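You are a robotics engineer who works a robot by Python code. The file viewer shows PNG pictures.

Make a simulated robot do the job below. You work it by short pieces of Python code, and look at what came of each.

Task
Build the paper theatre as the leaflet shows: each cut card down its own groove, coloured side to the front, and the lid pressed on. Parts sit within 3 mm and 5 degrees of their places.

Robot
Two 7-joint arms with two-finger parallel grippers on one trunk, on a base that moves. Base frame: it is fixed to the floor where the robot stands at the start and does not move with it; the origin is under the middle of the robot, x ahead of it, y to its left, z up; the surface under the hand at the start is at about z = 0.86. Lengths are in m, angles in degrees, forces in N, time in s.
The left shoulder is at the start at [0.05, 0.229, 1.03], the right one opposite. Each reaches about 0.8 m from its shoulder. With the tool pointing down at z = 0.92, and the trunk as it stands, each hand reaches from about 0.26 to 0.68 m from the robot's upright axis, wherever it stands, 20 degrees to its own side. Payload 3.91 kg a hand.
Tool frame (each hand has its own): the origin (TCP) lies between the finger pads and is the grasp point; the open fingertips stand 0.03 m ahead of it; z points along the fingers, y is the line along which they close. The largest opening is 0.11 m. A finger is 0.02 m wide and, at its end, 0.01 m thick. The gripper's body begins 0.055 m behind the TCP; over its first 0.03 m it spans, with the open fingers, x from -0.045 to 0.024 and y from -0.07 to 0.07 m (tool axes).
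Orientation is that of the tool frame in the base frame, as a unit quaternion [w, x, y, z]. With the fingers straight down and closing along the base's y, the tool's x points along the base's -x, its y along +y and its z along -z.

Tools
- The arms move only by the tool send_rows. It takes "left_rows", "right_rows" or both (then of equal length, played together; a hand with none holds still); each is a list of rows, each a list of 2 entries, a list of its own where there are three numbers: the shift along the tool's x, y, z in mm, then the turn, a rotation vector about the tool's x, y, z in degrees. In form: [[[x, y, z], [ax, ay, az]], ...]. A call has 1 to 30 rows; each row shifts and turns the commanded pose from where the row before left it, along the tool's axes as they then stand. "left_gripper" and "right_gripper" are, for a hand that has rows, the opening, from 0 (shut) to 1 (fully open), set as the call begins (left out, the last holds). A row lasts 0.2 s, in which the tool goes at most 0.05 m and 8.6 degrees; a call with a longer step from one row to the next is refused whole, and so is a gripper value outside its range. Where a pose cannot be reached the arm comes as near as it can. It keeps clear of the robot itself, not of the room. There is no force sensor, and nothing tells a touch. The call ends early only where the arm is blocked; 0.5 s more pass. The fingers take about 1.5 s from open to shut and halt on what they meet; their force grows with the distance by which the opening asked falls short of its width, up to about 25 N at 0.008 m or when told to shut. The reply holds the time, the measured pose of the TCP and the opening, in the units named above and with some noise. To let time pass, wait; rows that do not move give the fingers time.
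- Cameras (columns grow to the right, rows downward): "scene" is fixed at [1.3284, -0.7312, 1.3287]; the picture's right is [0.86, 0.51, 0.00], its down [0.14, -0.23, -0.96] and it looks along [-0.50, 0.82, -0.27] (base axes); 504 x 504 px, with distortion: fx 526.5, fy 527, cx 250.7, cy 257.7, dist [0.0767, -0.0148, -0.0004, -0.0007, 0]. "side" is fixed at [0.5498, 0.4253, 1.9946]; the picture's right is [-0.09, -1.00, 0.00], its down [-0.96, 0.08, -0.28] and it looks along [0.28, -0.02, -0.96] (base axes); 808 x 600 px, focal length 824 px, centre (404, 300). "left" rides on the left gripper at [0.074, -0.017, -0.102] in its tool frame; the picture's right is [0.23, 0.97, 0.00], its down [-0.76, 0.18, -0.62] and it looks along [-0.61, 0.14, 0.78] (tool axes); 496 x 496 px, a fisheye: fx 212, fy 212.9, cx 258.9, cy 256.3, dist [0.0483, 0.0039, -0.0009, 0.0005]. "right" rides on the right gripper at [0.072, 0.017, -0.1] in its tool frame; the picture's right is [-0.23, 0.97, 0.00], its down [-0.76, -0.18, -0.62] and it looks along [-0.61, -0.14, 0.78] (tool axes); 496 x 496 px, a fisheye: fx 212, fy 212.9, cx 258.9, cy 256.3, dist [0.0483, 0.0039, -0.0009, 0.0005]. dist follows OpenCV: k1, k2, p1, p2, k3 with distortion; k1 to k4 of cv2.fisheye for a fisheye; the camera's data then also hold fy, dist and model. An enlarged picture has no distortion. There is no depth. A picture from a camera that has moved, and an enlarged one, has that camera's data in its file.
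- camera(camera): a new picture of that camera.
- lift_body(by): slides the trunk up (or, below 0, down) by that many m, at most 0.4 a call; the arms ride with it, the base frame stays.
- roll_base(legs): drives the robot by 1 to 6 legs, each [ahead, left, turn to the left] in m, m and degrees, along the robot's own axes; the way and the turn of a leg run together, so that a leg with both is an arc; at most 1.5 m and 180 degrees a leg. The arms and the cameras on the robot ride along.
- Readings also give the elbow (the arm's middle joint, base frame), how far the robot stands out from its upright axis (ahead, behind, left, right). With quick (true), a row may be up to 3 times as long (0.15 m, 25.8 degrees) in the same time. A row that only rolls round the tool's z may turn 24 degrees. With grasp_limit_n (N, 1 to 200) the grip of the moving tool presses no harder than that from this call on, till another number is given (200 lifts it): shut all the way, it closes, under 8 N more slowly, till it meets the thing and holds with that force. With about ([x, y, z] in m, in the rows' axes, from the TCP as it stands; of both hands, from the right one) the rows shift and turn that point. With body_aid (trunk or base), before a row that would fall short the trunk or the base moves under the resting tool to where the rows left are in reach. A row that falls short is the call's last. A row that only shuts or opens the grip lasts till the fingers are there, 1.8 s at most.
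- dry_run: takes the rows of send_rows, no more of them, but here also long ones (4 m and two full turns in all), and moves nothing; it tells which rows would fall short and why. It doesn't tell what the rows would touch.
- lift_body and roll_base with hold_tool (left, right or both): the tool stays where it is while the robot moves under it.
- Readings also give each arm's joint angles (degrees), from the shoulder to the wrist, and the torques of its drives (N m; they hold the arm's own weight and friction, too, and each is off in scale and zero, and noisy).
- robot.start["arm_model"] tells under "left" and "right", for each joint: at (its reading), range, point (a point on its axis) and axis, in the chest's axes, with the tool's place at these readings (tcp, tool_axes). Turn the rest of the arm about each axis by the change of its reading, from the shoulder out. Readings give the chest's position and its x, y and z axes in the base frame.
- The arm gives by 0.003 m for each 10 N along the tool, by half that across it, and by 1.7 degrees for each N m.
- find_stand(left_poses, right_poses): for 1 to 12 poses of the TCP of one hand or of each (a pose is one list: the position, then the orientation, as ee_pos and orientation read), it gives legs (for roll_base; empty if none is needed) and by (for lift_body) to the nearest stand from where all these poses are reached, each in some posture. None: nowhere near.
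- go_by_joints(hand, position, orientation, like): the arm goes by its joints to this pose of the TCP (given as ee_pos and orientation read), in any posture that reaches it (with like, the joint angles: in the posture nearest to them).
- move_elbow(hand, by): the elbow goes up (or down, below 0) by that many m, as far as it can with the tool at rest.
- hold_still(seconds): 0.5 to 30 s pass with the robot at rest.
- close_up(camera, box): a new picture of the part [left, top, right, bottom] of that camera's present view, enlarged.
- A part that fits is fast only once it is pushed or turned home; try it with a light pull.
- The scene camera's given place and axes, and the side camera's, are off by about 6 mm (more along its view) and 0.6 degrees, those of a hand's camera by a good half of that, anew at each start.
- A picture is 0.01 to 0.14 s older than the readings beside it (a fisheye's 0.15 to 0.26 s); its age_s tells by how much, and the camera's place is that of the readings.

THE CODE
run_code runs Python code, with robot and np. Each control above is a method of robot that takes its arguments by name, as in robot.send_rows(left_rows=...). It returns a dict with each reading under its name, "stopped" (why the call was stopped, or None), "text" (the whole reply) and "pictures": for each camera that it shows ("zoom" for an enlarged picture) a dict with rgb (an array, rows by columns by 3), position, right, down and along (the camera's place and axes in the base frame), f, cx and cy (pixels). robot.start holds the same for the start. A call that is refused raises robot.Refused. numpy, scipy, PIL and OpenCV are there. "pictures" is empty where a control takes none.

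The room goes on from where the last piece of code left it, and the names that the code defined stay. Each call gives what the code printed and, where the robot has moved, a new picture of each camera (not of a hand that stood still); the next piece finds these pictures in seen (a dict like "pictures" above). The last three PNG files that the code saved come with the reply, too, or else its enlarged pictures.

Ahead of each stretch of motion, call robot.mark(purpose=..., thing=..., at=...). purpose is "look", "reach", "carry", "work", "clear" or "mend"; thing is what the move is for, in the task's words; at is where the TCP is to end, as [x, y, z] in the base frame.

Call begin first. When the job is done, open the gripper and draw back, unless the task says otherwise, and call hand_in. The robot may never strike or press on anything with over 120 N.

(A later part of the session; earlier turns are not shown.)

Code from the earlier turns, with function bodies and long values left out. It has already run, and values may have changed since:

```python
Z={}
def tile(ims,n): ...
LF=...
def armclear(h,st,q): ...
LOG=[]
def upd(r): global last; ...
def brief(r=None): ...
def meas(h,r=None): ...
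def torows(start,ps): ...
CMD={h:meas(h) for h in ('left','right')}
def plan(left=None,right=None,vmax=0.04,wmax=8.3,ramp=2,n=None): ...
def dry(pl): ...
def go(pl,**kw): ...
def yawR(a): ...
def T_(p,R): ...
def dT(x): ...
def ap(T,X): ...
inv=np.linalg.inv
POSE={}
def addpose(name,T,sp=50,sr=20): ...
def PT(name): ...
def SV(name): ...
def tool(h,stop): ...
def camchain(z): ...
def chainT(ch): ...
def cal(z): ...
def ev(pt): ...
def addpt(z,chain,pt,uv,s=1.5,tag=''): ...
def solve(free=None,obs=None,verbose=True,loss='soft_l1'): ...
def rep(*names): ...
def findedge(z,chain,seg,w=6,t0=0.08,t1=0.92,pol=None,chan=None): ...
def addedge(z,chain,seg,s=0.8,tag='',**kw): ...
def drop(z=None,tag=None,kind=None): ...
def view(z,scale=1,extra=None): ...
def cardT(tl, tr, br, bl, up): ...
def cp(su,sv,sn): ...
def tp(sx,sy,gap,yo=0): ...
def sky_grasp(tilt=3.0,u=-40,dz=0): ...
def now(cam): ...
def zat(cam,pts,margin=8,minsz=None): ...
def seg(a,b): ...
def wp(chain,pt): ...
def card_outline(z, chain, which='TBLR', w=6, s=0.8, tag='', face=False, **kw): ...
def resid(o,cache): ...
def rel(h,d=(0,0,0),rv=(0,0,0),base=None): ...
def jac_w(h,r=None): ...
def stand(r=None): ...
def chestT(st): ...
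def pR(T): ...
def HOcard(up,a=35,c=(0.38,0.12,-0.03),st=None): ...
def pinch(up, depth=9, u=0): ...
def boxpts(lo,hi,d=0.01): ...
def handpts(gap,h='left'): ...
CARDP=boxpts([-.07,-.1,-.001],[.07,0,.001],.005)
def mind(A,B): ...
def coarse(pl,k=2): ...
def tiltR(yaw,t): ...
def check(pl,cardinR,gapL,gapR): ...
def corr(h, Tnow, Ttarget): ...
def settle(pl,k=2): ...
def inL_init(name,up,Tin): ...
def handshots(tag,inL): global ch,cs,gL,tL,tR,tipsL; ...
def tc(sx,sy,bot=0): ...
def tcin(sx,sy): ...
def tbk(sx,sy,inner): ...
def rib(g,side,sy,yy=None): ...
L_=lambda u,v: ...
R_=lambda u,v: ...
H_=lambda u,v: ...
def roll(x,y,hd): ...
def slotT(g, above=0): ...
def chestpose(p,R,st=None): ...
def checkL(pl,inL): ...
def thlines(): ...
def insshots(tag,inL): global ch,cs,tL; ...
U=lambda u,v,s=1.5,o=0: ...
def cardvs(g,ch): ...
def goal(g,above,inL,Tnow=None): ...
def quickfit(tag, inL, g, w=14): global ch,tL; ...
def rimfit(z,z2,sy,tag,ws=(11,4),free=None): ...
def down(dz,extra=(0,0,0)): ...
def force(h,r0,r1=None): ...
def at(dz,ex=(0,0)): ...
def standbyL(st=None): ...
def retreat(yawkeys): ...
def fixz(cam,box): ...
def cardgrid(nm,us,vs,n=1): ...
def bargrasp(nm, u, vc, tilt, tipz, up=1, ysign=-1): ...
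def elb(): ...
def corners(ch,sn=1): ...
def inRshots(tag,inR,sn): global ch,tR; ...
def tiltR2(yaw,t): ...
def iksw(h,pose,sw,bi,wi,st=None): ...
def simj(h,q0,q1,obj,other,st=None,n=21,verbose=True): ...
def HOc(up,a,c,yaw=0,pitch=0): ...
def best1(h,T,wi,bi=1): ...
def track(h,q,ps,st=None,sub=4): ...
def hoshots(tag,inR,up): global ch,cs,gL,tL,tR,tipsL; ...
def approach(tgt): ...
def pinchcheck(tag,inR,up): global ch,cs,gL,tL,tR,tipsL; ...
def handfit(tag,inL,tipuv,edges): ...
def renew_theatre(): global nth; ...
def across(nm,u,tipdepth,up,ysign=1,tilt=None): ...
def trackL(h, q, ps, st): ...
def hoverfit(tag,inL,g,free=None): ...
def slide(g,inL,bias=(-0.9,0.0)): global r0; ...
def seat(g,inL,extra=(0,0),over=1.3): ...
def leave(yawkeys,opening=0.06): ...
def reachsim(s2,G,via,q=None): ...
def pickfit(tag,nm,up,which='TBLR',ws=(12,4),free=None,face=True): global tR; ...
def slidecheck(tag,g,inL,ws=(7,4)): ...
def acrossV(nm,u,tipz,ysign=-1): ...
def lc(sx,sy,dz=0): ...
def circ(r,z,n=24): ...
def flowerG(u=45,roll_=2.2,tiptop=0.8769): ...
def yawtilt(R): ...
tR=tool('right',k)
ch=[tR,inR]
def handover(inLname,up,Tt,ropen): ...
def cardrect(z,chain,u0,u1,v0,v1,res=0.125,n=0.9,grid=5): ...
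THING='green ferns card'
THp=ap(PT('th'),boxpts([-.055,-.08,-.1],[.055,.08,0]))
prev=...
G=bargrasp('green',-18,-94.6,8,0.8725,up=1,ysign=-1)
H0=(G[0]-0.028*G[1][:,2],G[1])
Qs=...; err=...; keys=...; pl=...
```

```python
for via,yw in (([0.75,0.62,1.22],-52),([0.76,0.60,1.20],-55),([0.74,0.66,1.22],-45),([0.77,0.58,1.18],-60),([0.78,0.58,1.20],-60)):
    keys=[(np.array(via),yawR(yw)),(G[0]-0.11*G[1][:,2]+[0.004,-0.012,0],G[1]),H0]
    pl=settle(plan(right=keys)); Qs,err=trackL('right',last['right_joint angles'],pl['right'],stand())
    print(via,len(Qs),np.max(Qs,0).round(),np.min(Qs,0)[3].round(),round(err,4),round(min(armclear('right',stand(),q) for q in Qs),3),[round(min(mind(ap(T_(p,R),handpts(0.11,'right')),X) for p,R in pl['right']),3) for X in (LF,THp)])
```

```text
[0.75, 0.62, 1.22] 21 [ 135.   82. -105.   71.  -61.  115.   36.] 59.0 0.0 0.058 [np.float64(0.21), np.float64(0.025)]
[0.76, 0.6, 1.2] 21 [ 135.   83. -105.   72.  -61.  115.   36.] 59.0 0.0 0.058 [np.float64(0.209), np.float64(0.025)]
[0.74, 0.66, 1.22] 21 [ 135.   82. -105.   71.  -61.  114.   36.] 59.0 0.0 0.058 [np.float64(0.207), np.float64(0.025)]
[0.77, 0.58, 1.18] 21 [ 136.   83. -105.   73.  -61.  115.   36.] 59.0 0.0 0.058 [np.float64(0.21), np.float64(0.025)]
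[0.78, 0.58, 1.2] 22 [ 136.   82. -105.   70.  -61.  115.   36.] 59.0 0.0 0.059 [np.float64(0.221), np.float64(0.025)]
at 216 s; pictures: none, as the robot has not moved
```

```python
keys=[(np.array([0.755,0.60,1.21]),yawR(-55)),(G[0]-0.11*G[1][:,2]+[0.003,-0.014,0],G[1]),H0]
pl=settle(plan(right=keys))
assert 'every row is in reach' in robot.dry_run(right_rows=torows(CMD['right'],pl['right']))['text']
go(pl,right_gripper=0.173); brief(); print('arm clear',armclear('right',stand(),last['right_joint angles']))
z=pickfit('g5','green',1,which='TBLR',ws=(12,6,4))
gR=last['right_finger_gap']*1e3
tips=[[wp([tR],tp(sx,sy,gR)) for sx in(1,-1)] for sy in(1,-1)]
Z['g5c']=zat('scene',corners(['green'],1)+tips[0]+tips[1],8)
tile([view(z,1.6,extra=tips),view(Z['g5c'],1.6,extra=tips)],2).save('a.png')
```

```text
right meas-cmd mm [ 0.3 -2.   1.1] deg [0.1  0.04 0.06]
t 220.3 stopped None base [0.0601, 0.5898, 52.7] chest [0.0617, 0.5904, 1.2386]
left [0.1159, 1.0248, 1.3025] [0.152, -0.416, 0.842, -0.308] gap 0.0059 
   q [-25.0, 118.0, 48.4, 104.2, 152.8, -78.3, 34.7] elbow [-0.251, 0.9945, 1.3744] tq [7.6, 7.31, 5.39, -3.2, 0.55, 0.37, 0.03]
right [0.8133, 0.4684, 0.931] [0.069, 0.997, -0.018, 0.008] gap 0.0185 
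   q [94.3, 78.0, -122.7, 58.9, -81.3, 69.9, 34.8] elbow [0.5625, 0.3719, 1.2349] tq [8.06, -0.5, 4.48, -1.64, -0.18, 0.05, 0.05]
arm clear 0.049419945921695005
  no edge g5L
  no edge g5L
rms 0.33 n 3
right@71 x [ -0.89   1.   -13.59   0.03   0.01   0.01] sd [0.22 0.3  0.73 0.12 0.12 0.09] pos [0.8122 0.4693 0.9446]
card in tool [ 18.65 -97.43  70.6 ] 
 [[ 1.      0.0009 -0.0004]
 [ 0.0009 -0.9987 -0.0511]
 [-0.0004  0.0511 -0.9987]]
at 220 s; pictures: scene, right, side, a.png
```

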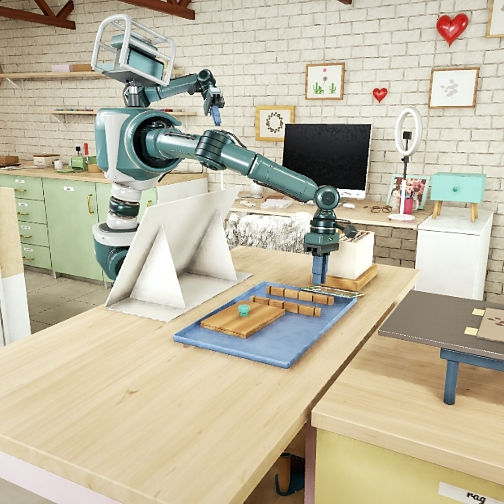

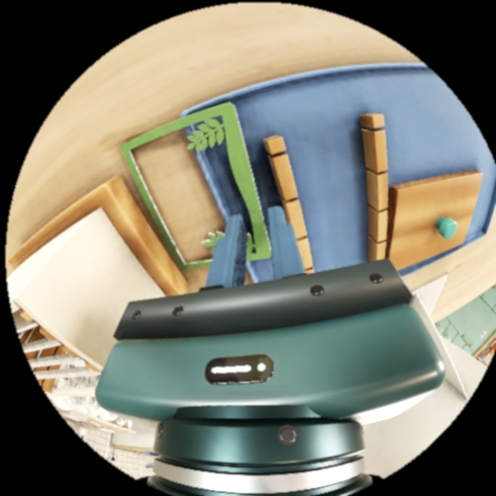

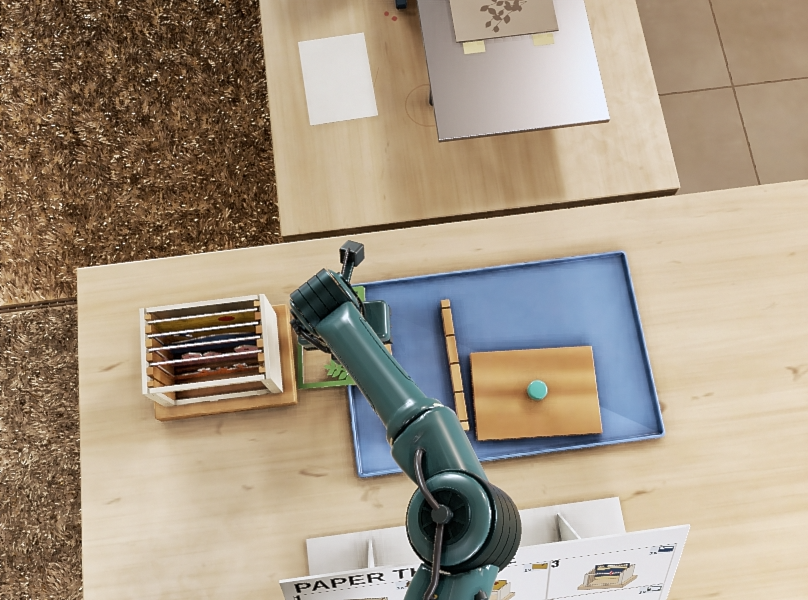

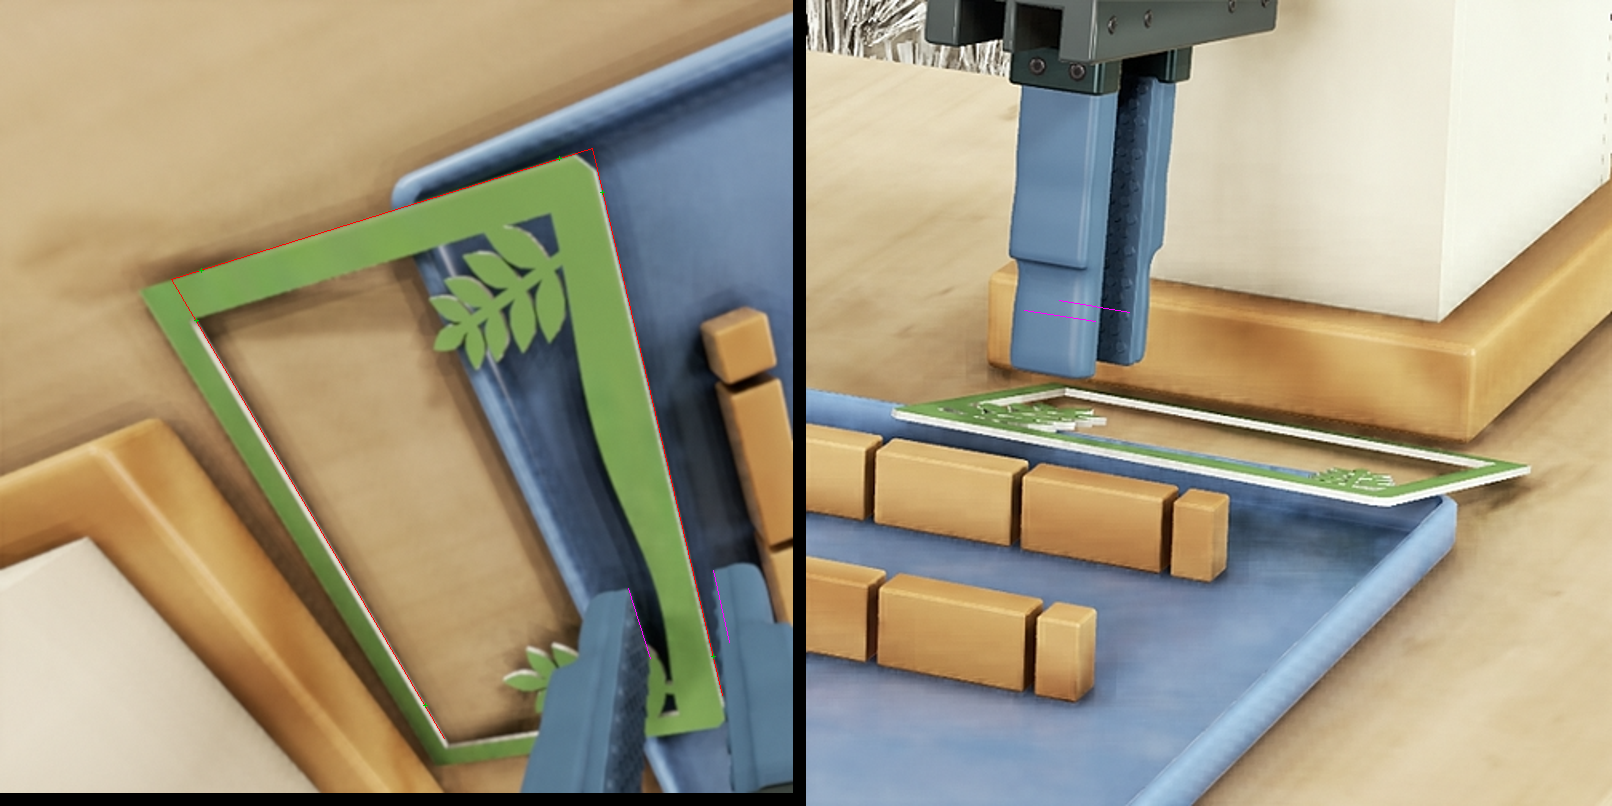

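```python
drop(tag='g5'); POSE[tR]['x'][:]=0
z=Z['g5']; zs=Z['g5c']
addpt(z,['green'],cp(1,0,1),U(141,292,1.6),1.5,'g5 c'); addpt(z,['green'],cp(-1,0,1),U(440,765,1.6),2,'g5 c')
solve(free=[tR],verbose=False)
def greenedges(z,chain,tag,w,T=True):
    if T: addedge(z,chain,seg(cp(1,0,1),cp(-1,0,1)),w=3,t0=0.03,t1=0.4,tag=tag+' T',chan=[1,0,0])
    addedge(z,chain,seg(cp(1,1,-1),cp(-1,1,-1)),w=w,t0=0.05,t1=0.6,tag=tag+' B',chan=[1,0,0])
    addedge(z,chain,seg(cp(1,0,1),cp(1,1,1)),w=w,t0=0.6,t1=0.92,tag=tag+' R',chan=[0,1,-1])
    addedge(z,chain,seg(cp(1,0,1),cp(1,1,1)),w=w,t0=0.05,t1=0.5,tag=tag+' R2',chan=[-1,1,0])
for w in (7,4):
    drop(tag='g5e'); greenedges(z,['green'],'g5e',w); solve(free=[tR],verbose=(w==4))
rep(tR); Tt=inv(PT(tR))@PT('green'); print((Tt[:3,3]*1e3).round(2),'\n',Tt[:3,:3])
tips=[[wp([tR],tp(sx,sy,gR)) for sx in(1,-1)] for sy in(1,-1)]
tile([view(z,1.6,extra=tips),view(zs,1.6,extra=tips)],2).save('a.png')
tgt=corr('right',PT(tR),T_(*G)); print((inv(T_(*CMD['right']))@T_(*tgt))[:3,3]*1e3)
```

```text
rms 1.16 n 6
  big g5 c [-4.6 -0.3]
right@71 x [ 0.1  -0.    1.73 -0.02 -0.03  0.03] sd [0.17 0.25 0.61 0.12 0.12 0.09] pos [0.8134 0.4682 0.9293]
[ 17.66 -96.49  55.19] 
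 [[ 1.      0.0006 -0.001 ]
 [ 0.0005 -0.9987 -0.0503]
 [-0.001   0.0503 -0.9987]]
[-0.4204 -2.0538 27.0531]
at 220 s; pictures: a.png
```

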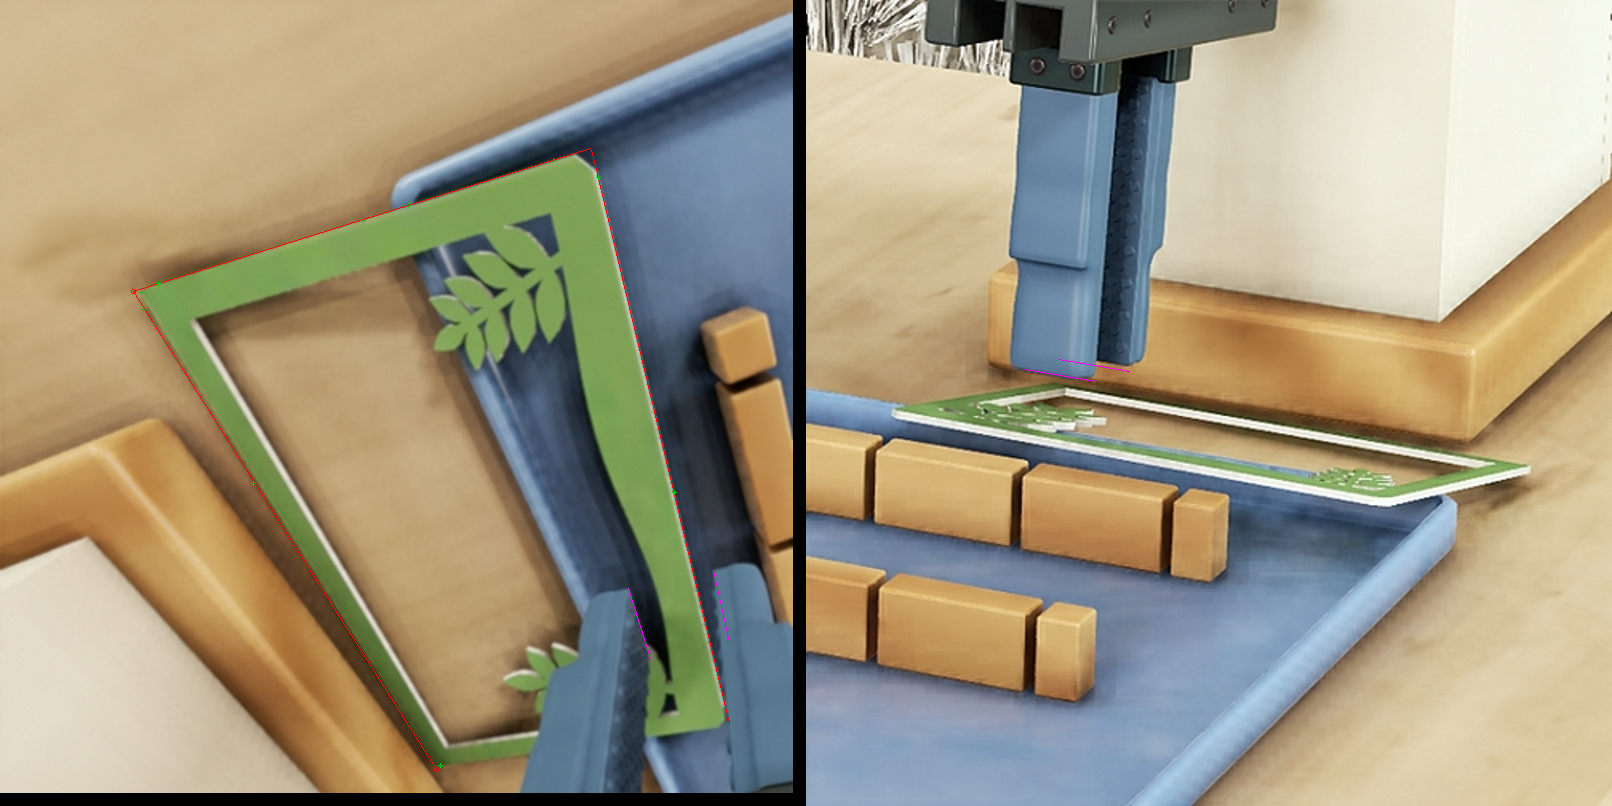

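```python
def greenedges(z,chain,tag,w,T=True):
    if T: addedge(z,chain,seg(cp(1,0,1),cp(-1,0,1)),w=w,t0=0.03,t1=0.8,tag=tag+' T',chan=[-1,1,0])
    addedge(z,chain,seg(cp(1,1,-1),cp(-1,1,-1)),w=w,t0=0.05,t1=0.6,tag=tag+' B',chan=[1,0,0])
    addedge(z,chain,seg(cp(1,0,1),cp(1,1,1)),w=w,t0=0.68,t1=0.92,tag=tag+' R',chan=[0,1,-1])
    addedge(z,chain,seg(cp(1,0,1),cp(1,1,1)),w=w,t0=0.05,t1=0.5,tag=tag+' R2',chan=[-1,1,0])
Z['g5c2']=zs2=zat('scene',tips[0]+tips[1],12)
for w in (7,4):
    drop(tag='g5e'); greenedges(z,['green'],'g5e',w); solve(free=[tR],verbose=(w==4))
rep(tR); Tt=inv(PT(tR))@PT('green'); print((Tt[:3,3]*1e3).round(2),'\n',Tt[:3,:3])
tips=[[wp([tR],tp(sx,sy,gR)) for sx in(1,-1)] for sy in(1,-1)]; c=corners(['green'],1)
tile([view(z,1.6,extra=tips),view(zs2,1.6,extra=tips+[c+c[:1]])],2).save('a.png')
tgt=corr('right',PT(tR),T_(*G)); print((inv(T_(*CMD['right']))@T_(*tgt))[:3,3]*1e3)
```

```text
rms 0.58 n 6
right@71 x [-0.02  0.1   0.18 -0.    0.    0.03] sd [0.16 0.25 0.53 0.12 0.12 0.09] pos [0.8133 0.4683 0.9308]
[ 17.75 -96.58  56.78] 
 [[ 1.      0.0005 -0.0005]
 [ 0.0005 -0.9987 -0.0506]
 [-0.0005  0.0506 -0.9987]]
[-0.3174 -2.1488 28.6049]
at 220 s; pictures: a.png
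```

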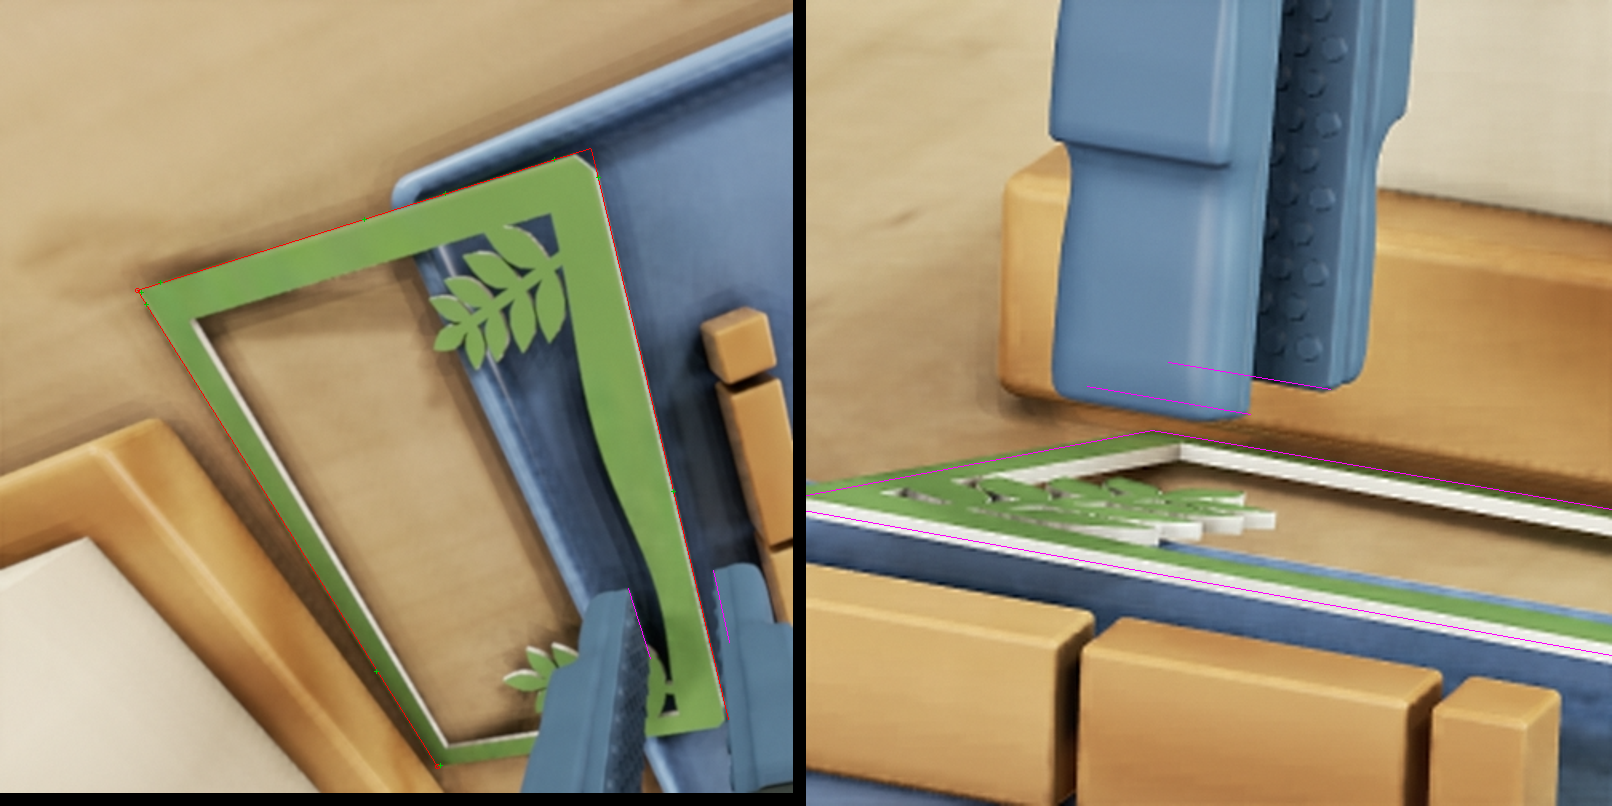

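```python
tgt=rel('right',(0,-0.5,28.0)); r0=last
mid=rel('right',(0,0,-12),base=tgt)
go(settle(plan(right=[mid,tgt],vmax=0.009))); brief(); print(force('right',r0),'arm clear',armclear('right',stand(),last['right_joint angles']))
k=len(LOG)-1; tR=tool('right',k); POSE[tR]['s'][:3]=1.5
z=Z['g5b']=zat('right',corners(['green'],1),6)
for w in (7,4):
    drop(tag='g5b'); greenedges(z,['green'],'g5b',w); solve(free=[tR],verbose=(w==4))
rep(tR); Tt=inv(PT(tR))@PT('green'); print((Tt[:3,3]*1e3).round(2),'\n',Tt[:3,:3]); print('bar centre in tool',ap(Tt,np.array([-18,-94.6,0])*1e-3)*1e3)
tips=[[wp([tR],tp(sx,sy,gR)) for sx in(1,-1)] for sy in(1,-1)]
Z['g5bc']=zat('scene',tips[0]+tips[1],14); Z['g5bz']=zat('right',tips[0]+tips[1],20)
tile([view(z,1.25,extra=tips),view(Z['g5bz'],1.25,extra=tips),view(Z['g5bc'],1.25,extra=tips)],3).save('a.png')
```

```text
right meas-cmd mm [ 0.2 -1.8  0.6] deg [-0.01  0.15  0.05]
t 221.9 stopped None base [0.0601, 0.5898, 52.7] chest [0.0617, 0.5904, 1.2386]
left [0.1159, 1.0248, 1.3025] [0.152, -0.416, 0.842, -0.308] gap 0.0059 
   q [-25.0, 118.1, 48.4, 104.2, 152.8, -78.3, 34.7] elbow [-0.251, 0.9945, 1.3744] tq [7.21, 6.73, 5.62, -2.89, 0.53, 0.37, 0.05]
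right [0.8137, 0.4652, 0.9027] [0.07, 0.997, -0.018, 0.007] gap 0.0185 
   q [88.9, 75.8, -123.1, 56.3, -77.7, 65.4, 33.6] elbow [0.5642, 0.3815, 1.229] tq [8.27, 0.63, 4.19, -1.97, -0.16, 0.04, 0.06]
(array([-0.1,  0.4,  0. ]), array([ 0.21,  1.13, -0.29, -0.33,  0.02, -0.01,  0.01])) arm clear 0.04226400097447888
rms 0.35 n 4
right@72 x [-1.41 -0.53 -0.25  0.01  0.02 -0.  ] sd [0.13 0.24 0.5  0.12 0.12 0.09] pos [0.8123 0.4658 0.9029]
[ 19.27 -95.25  28.53] 
 [[ 1.      0.0014 -0.0022]
 [ 0.0013 -0.9988 -0.0487]
 [-0.0022  0.0487 -0.9988]]
bar centre in tool [ 1.1403 -0.7836 23.9645]
at 222 s; pictures: scene, right, side, a.png
```

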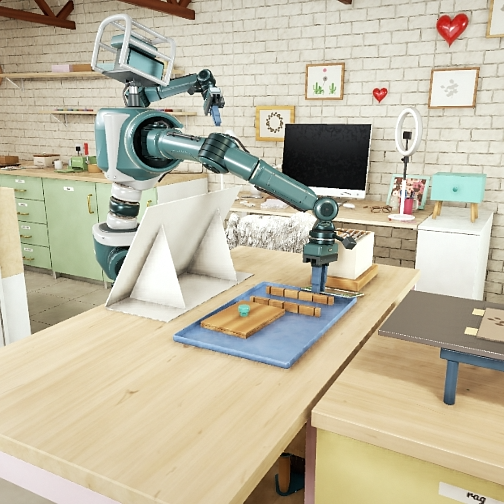

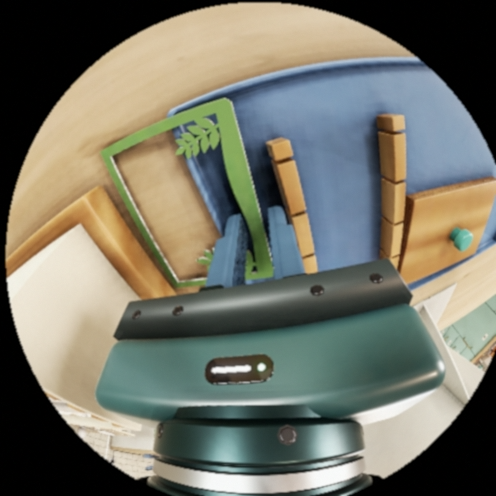

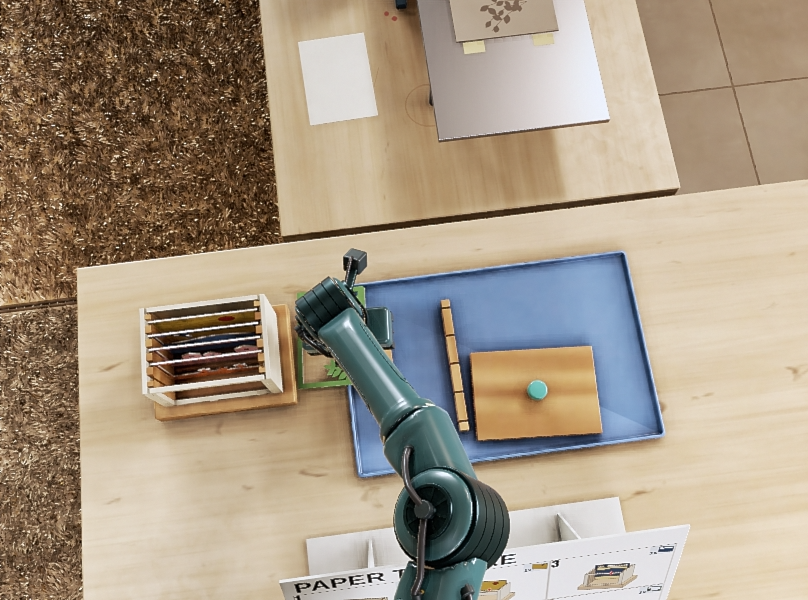

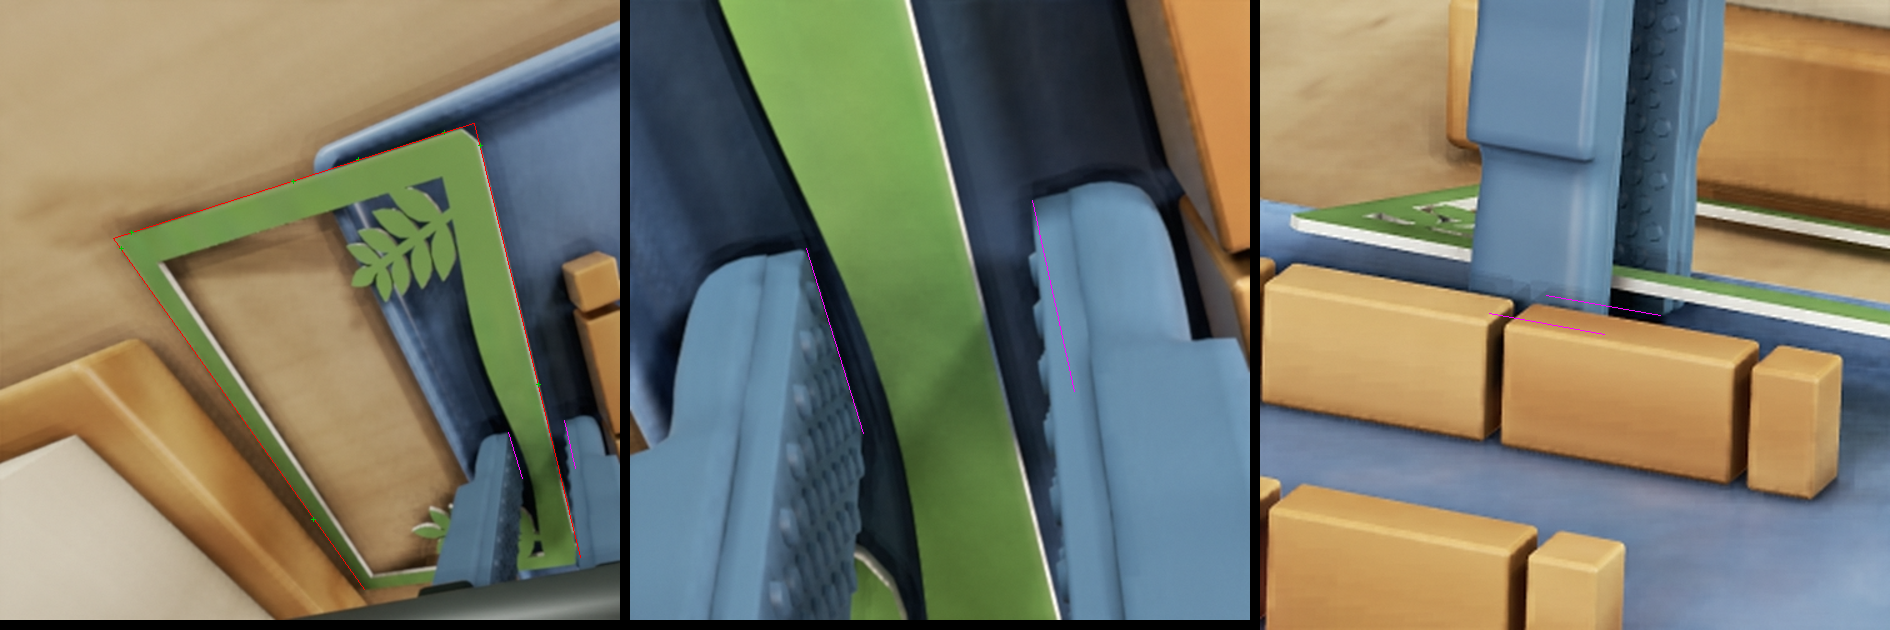

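```python
go({'right':[CMD['right']]},right_gripper=0,grasp_limit_n=7.5); brief()
inR='green_inR'; Tt=inv(PT(tR))@PT('green'); Tt[1,3]+=0.0008
addpose(inR,Tt,[1.5,1.0,2.5],[2.0,1.5,1.5])
inRshots('k5',inR,1)
```

```text
right meas-cmd mm [ 0.2 -1.7  0.7] deg [0.1  0.04 0.06]
t 223.1 stopped None base [0.0601, 0.5898, 52.7] chest [0.0617, 0.5904, 1.2386]
left [0.1159, 1.0248, 1.3025] [0.152, -0.416, 0.842, -0.308] gap 0.0059 
   q [-25.0, 118.1, 48.4, 104.2, 152.8, -78.3, 34.7] elbow [-0.251, 0.9945, 1.3744] tq [7.46, 6.88, 5.57, -3.01, 0.53, 0.37, 0.07]
right [0.8137, 0.4653, 0.9028] [0.069, 0.997, -0.018, 0.008] gap 0.0103 
   q [88.9, 75.8, -123.1, 56.3, -77.7, 65.4, 33.6] elbow [0.5642, 0.3815, 1.229] tq [7.94, 0.89, 4.15, -2.2, -0.08, 0.04, 0.01]
at 223 s; pictures: scene, right, side, a.png
```

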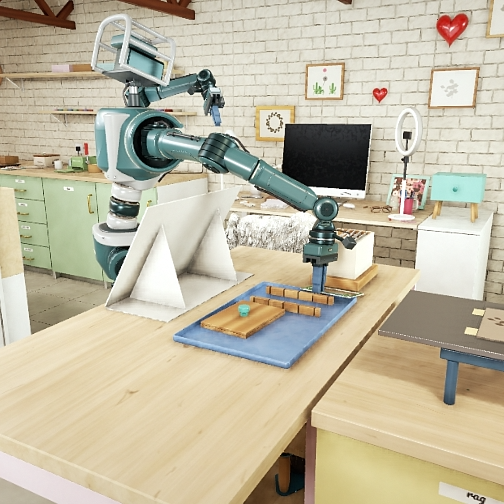

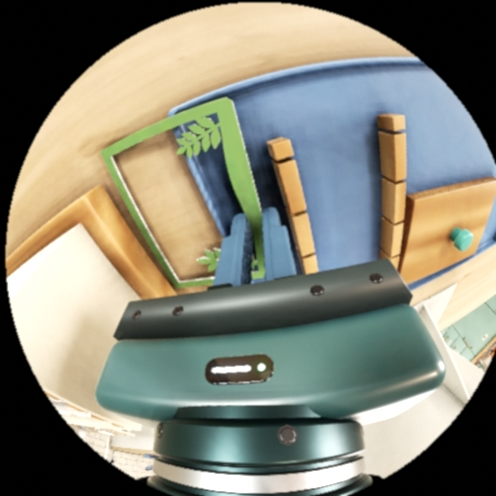

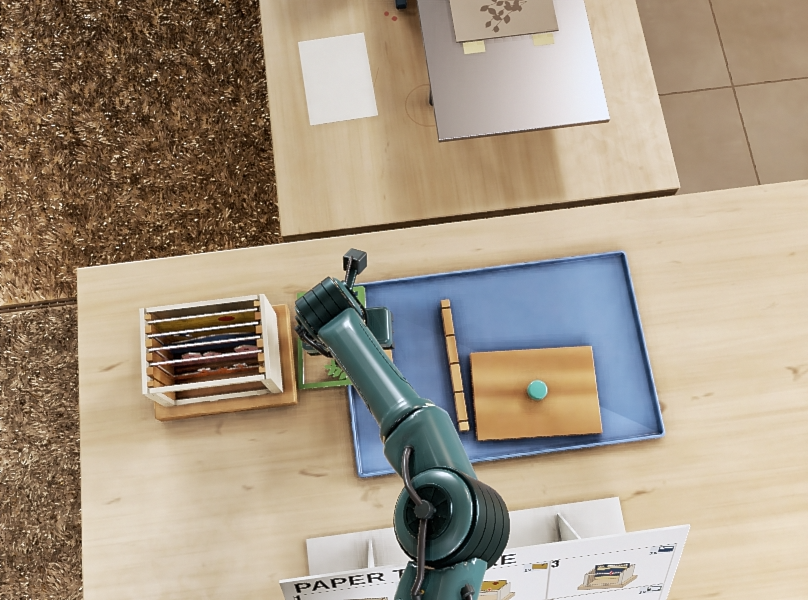

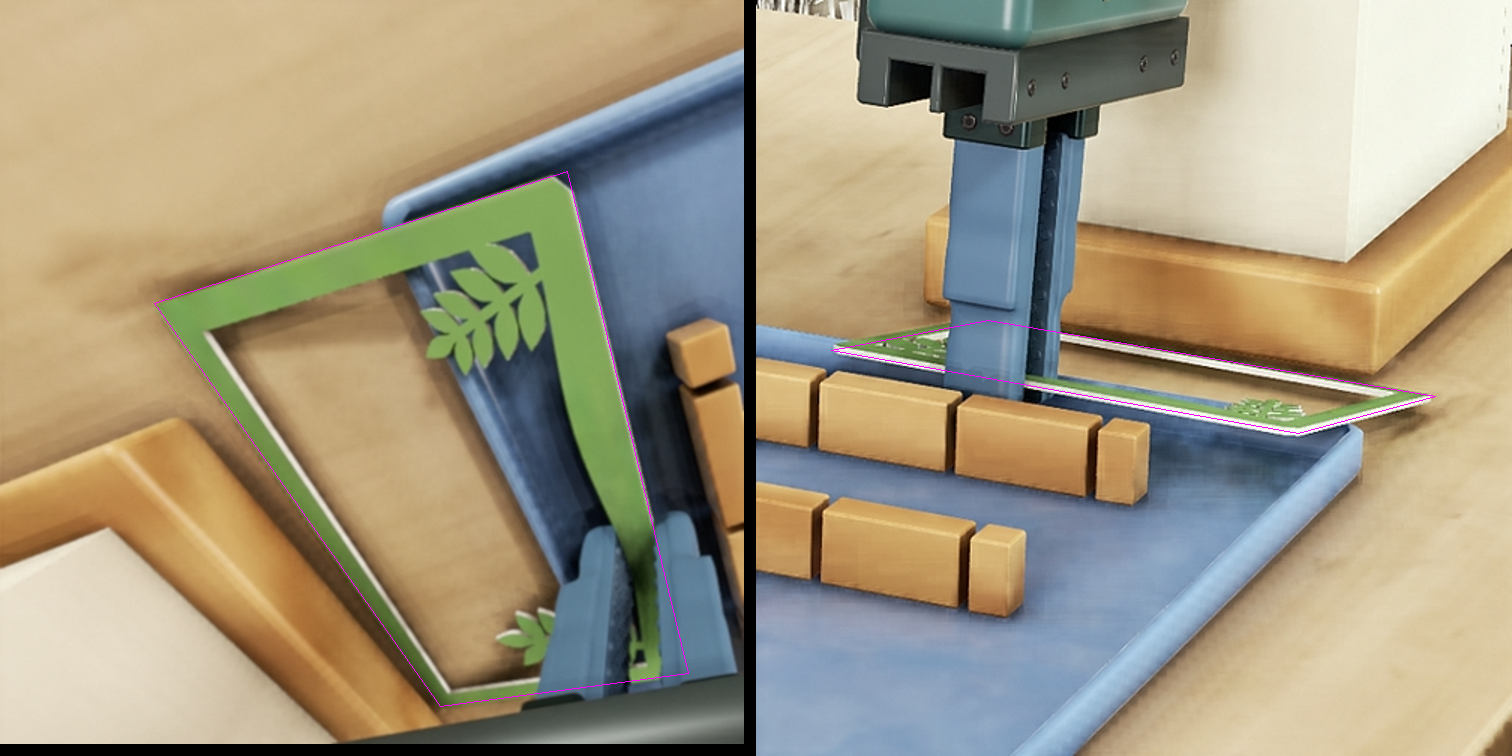

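```python
Tc=T_(*meas('left'))@inv(pinch(1,-45)); TA=Tc@inv(PT(inR)); print(TA.round(3),yawtilt(TA[:3,:3]))
p,R=CMD['right']; lift=[(p+[0,-0.004,0.018],R),(p+[0,-0.013,0.07],R),(p+[-0.003,-0.012,0.16],R)]
pl=settle(plan(right=lift,vmax=0.024),2)
print(np.round([mind(ap(T_(*q)@PT(inR),CARDP),THp) for q in pl['right']],3))
Qs,err=trackL('right',last['right_joint angles'],pl['right'],stand()); print(Qs[-1].round(),err)
assert 'every row is in reach' in robot.dry_run(right_rows=torows(CMD['right'],pl['right']))['text']
robot.mark(purpose='carry',thing=THING,at=TA[:3,3].round(3).tolist())
go(pl); brief()
inRshots('k5b',inR,1)
```

```text
[[ 0.606  0.483 -0.632  0.206]
 [ 0.796 -0.368  0.481  0.932]
 [-0.001 -0.795 -0.607  1.187]
 [ 0.     0.     0.     1.   ]] (np.float64(-37.3), np.float64(52.6), np.float64(-0.0))
[0.029 0.024 0.028 0.031 0.031 0.031 0.031 0.037 0.042 0.042 0.042]
[ 113.   86. -113.   66.  -96.   94.   34.] 4.6793155028764704e-07
right meas-cmd mm [ 1.  -2.5  1. ] deg [-0.01  0.15  0.05]
t 225.4 stopped None base [0.0601, 0.5898, 52.7] chest [0.0617, 0.5904, 1.2386]
left [0.116, 1.0248, 1.3025] [0.152, -0.416, 0.842, -0.308] gap 0.0059 
   q [-25.0, 118.1, 48.4, 104.2, 152.8, -78.3, 34.7] elbow [-0.251, 0.9945, 1.3744] tq [7.6, 6.87, 5.34, -3.04, 0.52, 0.4, 0.04]
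right [0.8115, 0.4525, 1.0631] [0.07, 0.997, -0.018, 0.007] gap 0.0103 
   q [109.2, 85.5, -109.1, 65.2, -95.8, 94.4, 33.8] elbow [0.5455, 0.3357, 1.2479] tq [6.75, -4.6, 5.66, 0.03, -0.19, 0.14, 0.07]
at 225 s; pictures: scene, right, side, a.png
```

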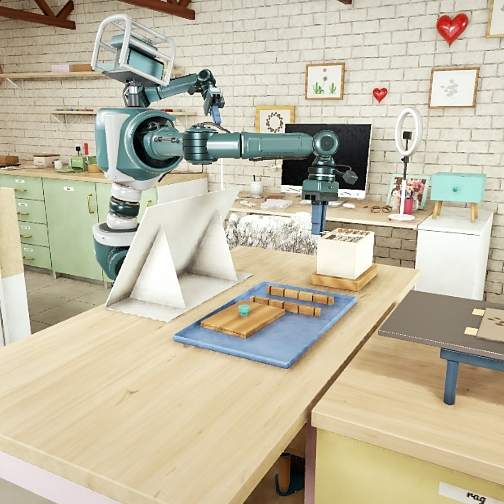

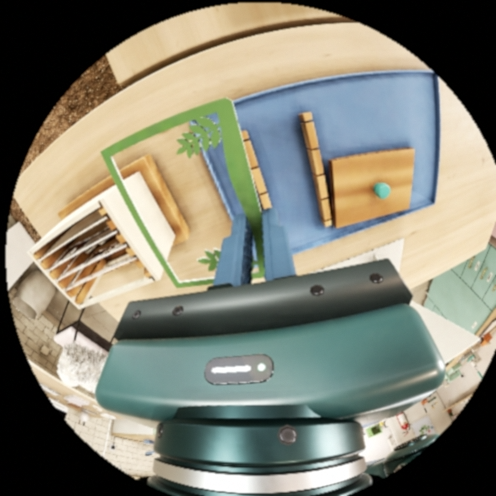

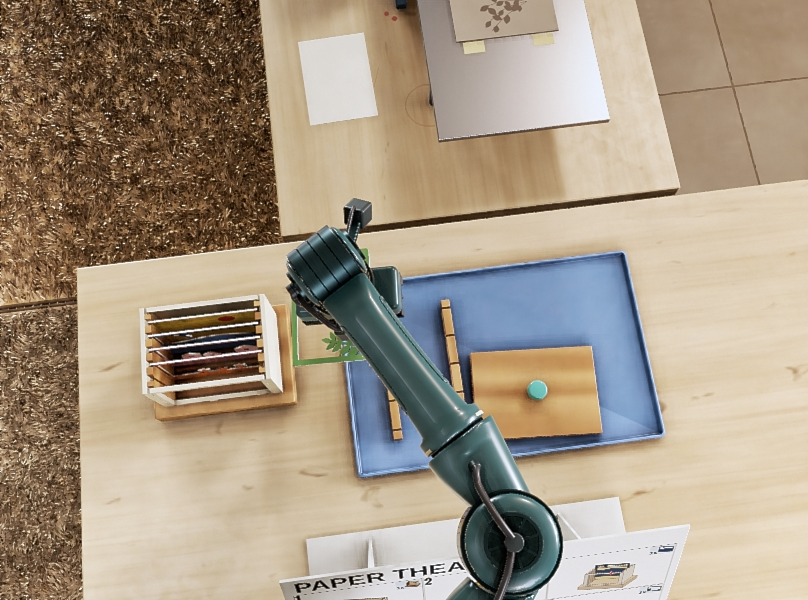

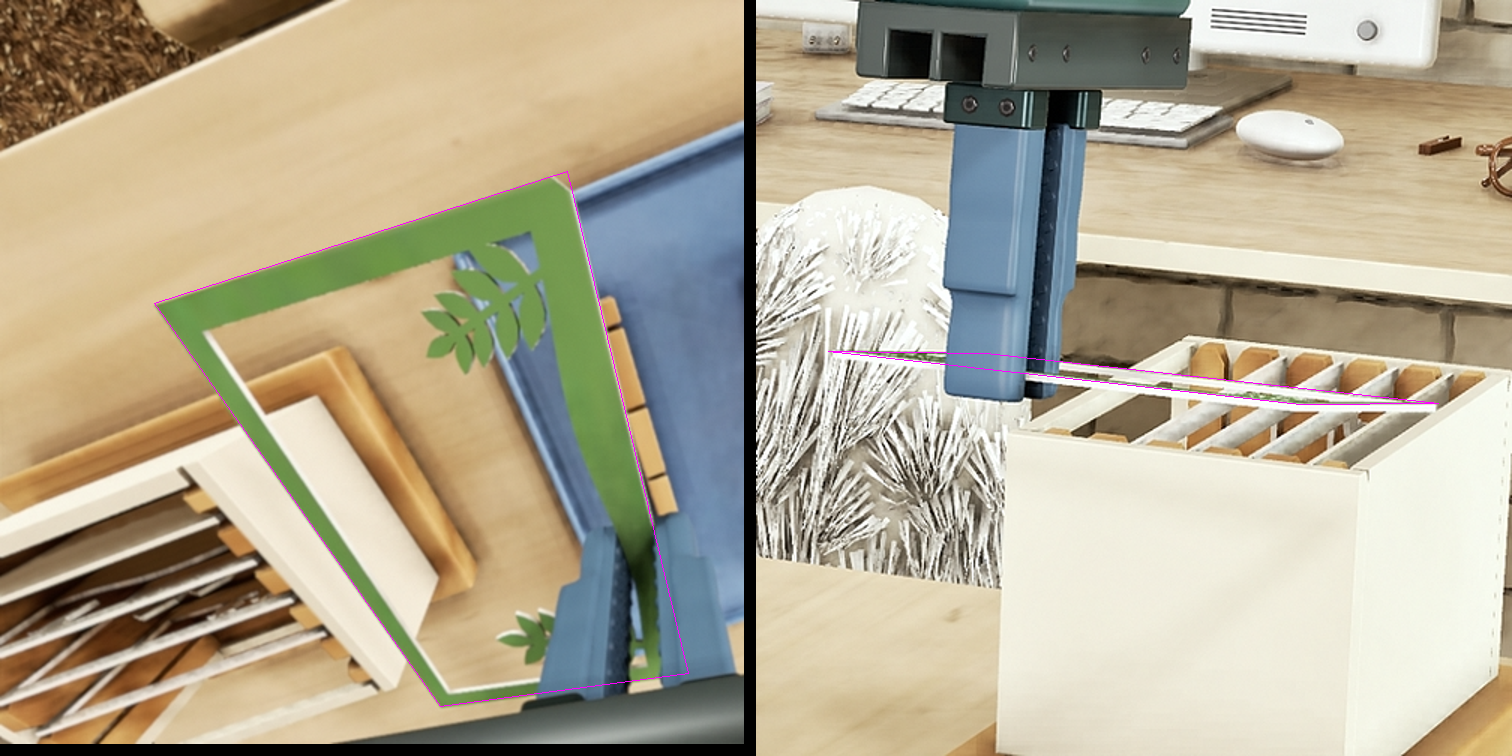

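```python
POSE[tR]['s'][:3]=1.5; z=Z['k5br']; zs=Z['k5bs']
for w in (5,4):
    drop(tag='k5e')
    addedge(z,ch,seg(cp(1,0,1),cp(-1,0,1)),w=w,t0=0.03,t1=0.9,tag='k5e T',chan=[1,0,0]); addedge(z,ch,seg(cp(1,0,1),cp(1,1,1)),w=w,t0=0.05,t1=0.9,tag='k5e R',chan=[1,0,0])
    addedge(z,ch,seg(cp(1,1,1),cp(-1,1,1)),w=3,t0=0.05,t1=0.55,tag='k5e B',chan=[-1,1,0]); addedge(z,ch,seg(cp(-1,0,1),cp(-1,1,1)),w=w,t0=0.05,t1=0.3,tag='k5e L',chan=[1,0,0])
    if w==5:
        addpt(zs,ch,cp(1,0,0),U(1435,408,1.5,756),2,'k5 c'); addpt(zs,ch,cp(1,1,0),U(1300,406,1.5,756),3,'k5 c'); addpt(zs,ch,cp(-1,1,0),U(831,355,1.5,756),3,'k5 c')
    solve(free=[inR,tR],verbose=(w==4))
rep(inR,tR); print(PT(inR).round(4))
tile([view(z,1.5),view(zs,1.5)],2).save('a.png')
Tc=T_(*meas('left'))@inv(pinch(1,-45)); TA=Tc@inv(PT(inR))
keys=[(np.array([0.775,0.58,1.20]),tiltR2(-72,0)),(np.array([0.63,0.78,1.26]),tiltR2(-55,12)),(np.array([0.39,0.92,1.255]),tiltR2(-39,30)),pR(TA)]
pl=settle(plan(right=keys)); pl['left']=[CMD['left']]*len(pl['right']); print(len(pl['right'])); check(pl,PT(inR),0.022,0.011)
Qs,err=trackL('right',last['right_joint angles'],pl['right'],stand()); print(np.round(Qs[::3]),Qs[-1].round(),round(err,4),round(min(armclear('right',stand(),q) for q in Qs),3))
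print('theatre',min(mind(ap(T_(*q)@PT(inR),CARDP),THp) for q in pl['right']))
print(dry(pl)['text'])
```

```text
rms 0.64 n 7
green_inR x [-0.31  0.28 -0.11 -0.27  0.19  0.24] sd [0.2  0.31 0.35 0.6  0.3  0.17] pos [ 0.019  -0.0947  0.0287]
right@74 x [-0.25 -0.05  0.21 -0.    0.01 -0.  ] sd [0.8  1.4  0.85 0.12 0.12 0.12] pos [0.8112 0.4525 1.0629]
[[ 1.     -0.0028  0.0011  0.019 ]
 [-0.0028 -0.9986 -0.0533 -0.0947]
 [ 0.0012  0.0533 -0.9986  0.0287]
 [ 0.      0.      0.      1.    ]]
28
hand-hand 0.096 card-left 0.046 leaflet 0.199
[[ 110.   85. -108.   66.  -96.   96.   34.]
 [ 117.   79. -103.   67.  -94.  106.   29.]
 [ 121.   70. -101.   68.  -85.  110.   30.]
 [ 120.   61.  -98.   72.  -75.  108.   38.]
 [ 118.   54.  -94.   78.  -67.  102.   46.]
 [ 115.   46.  -91.   83.  -61.   93.   53.]
 [ 112.   38.  -88.   89.  -57.   82.   59.]
 [ 108.   35.  -86.  103.  -59.   62.   70.]
 [ 103.   29.  -90.  115.  -72.   39.   84.]
 [ 103.   28.  -92.  116.  -74.   36.   86.]] [103.  28. -92. 116. -74.  36.  86.] 0.0 0.063
theatre 0.04689723374504152
28 rows: every row is in reach
every row is in reach
at 225 s; pictures: scene, side, a.png
```

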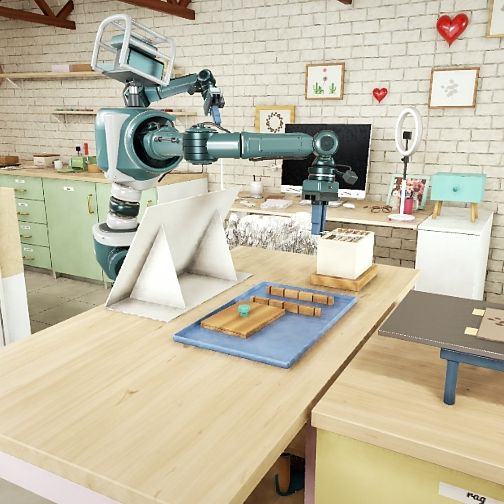

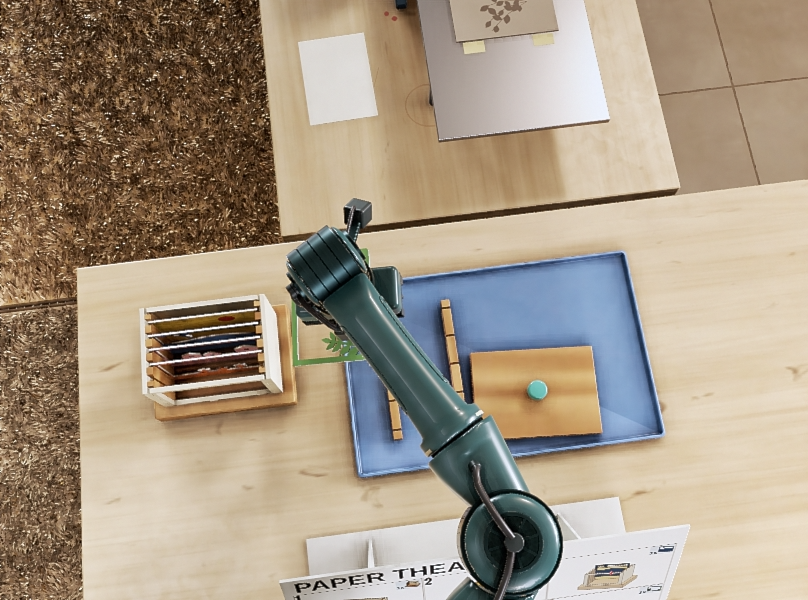

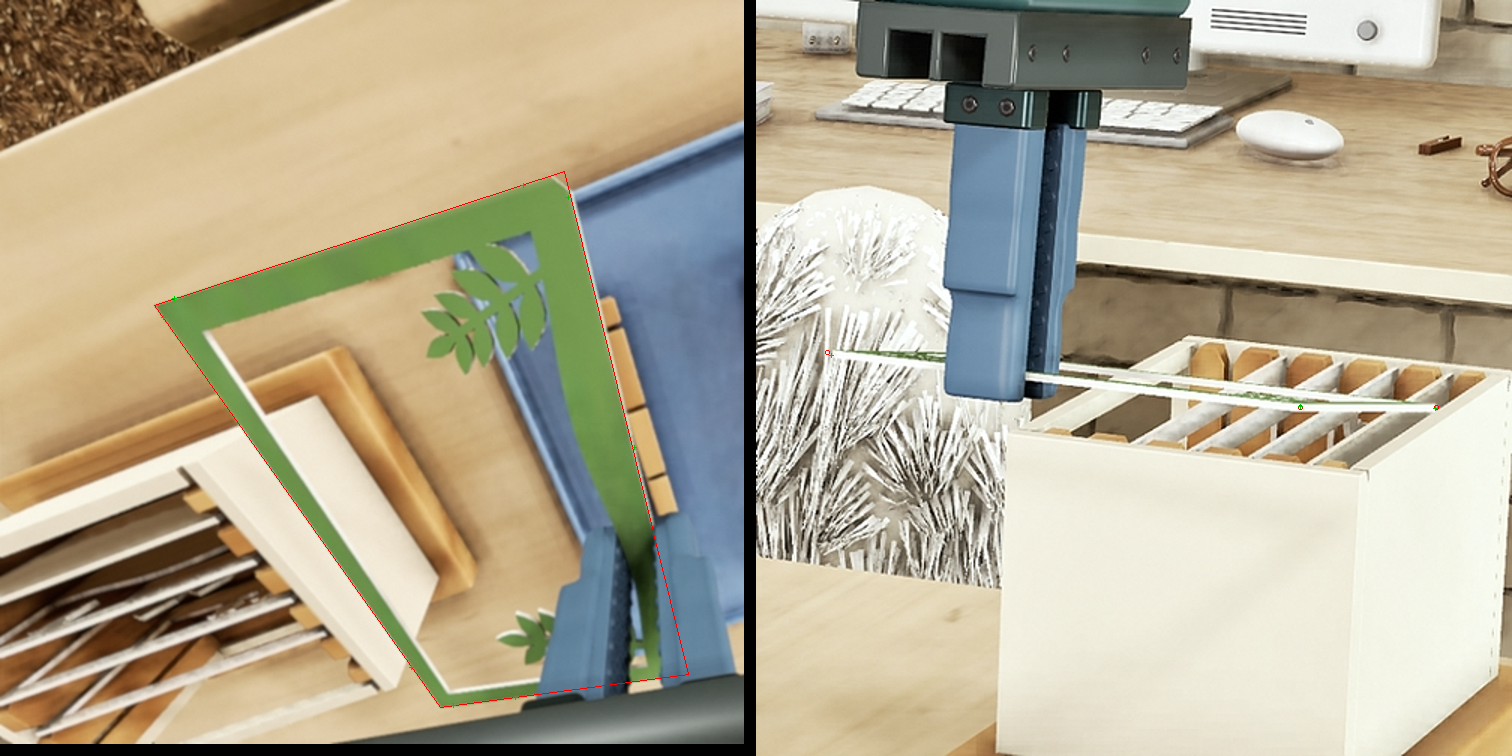

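```python
go(pl,left_gripper=0.2); brief()
hoshots('o5',inR,1)
Z['o5rc']=zat('right',corners(ch,1),6); c=corners(ch,1); view(Z['o5rc'],1.5,extra=[c+c[:1]]).save('b.png')
```

```text
right meas-cmd mm [-0.6 -0.7 -1.3] deg [ 0.    0.25 -0.03]
left meas-cmd mm [ 0.  -0.3  0.1] deg [-0.01 -0.08  0.18]
t 231.3 stopped None base [0.0601, 0.5898, 52.7] chest [0.0617, 0.5904, 1.2387]
left [0.116, 1.0248, 1.3025] [0.152, -0.416, 0.842, -0.308] gap 0.0216 
   q [-25.0, 118.1, 48.4, 104.2, 152.8, -78.2, 34.7] elbow [-0.2561, 0.9938, 1.3774] tq [7.5, 6.6, 5.32, -3.07, 0.52, 0.41, 0.05]
right [0.2056, 0.9308, 1.1857] [-0.4, 0.803, 0.394, -0.199] gap 0.0103 
   q [102.1, 28.2, -90.9, 116.0, -75.0, 36.7, 86.2] elbow [0.5477, 0.6307, 1.2956] tq [11.99, 0.92, 6.74, -1.86, 0.12, -0.75, -0.03]
card in left tool [ 0.7153  0.5704 75.9058] 
 [[-1.     -0.0024 -0.0013]
 [ 0.0013 -0.0035 -1.    ]
 [ 0.0024 -1.      0.0035]]
at 231 s; pictures: scene, right, left, side, a.png, b.png
```

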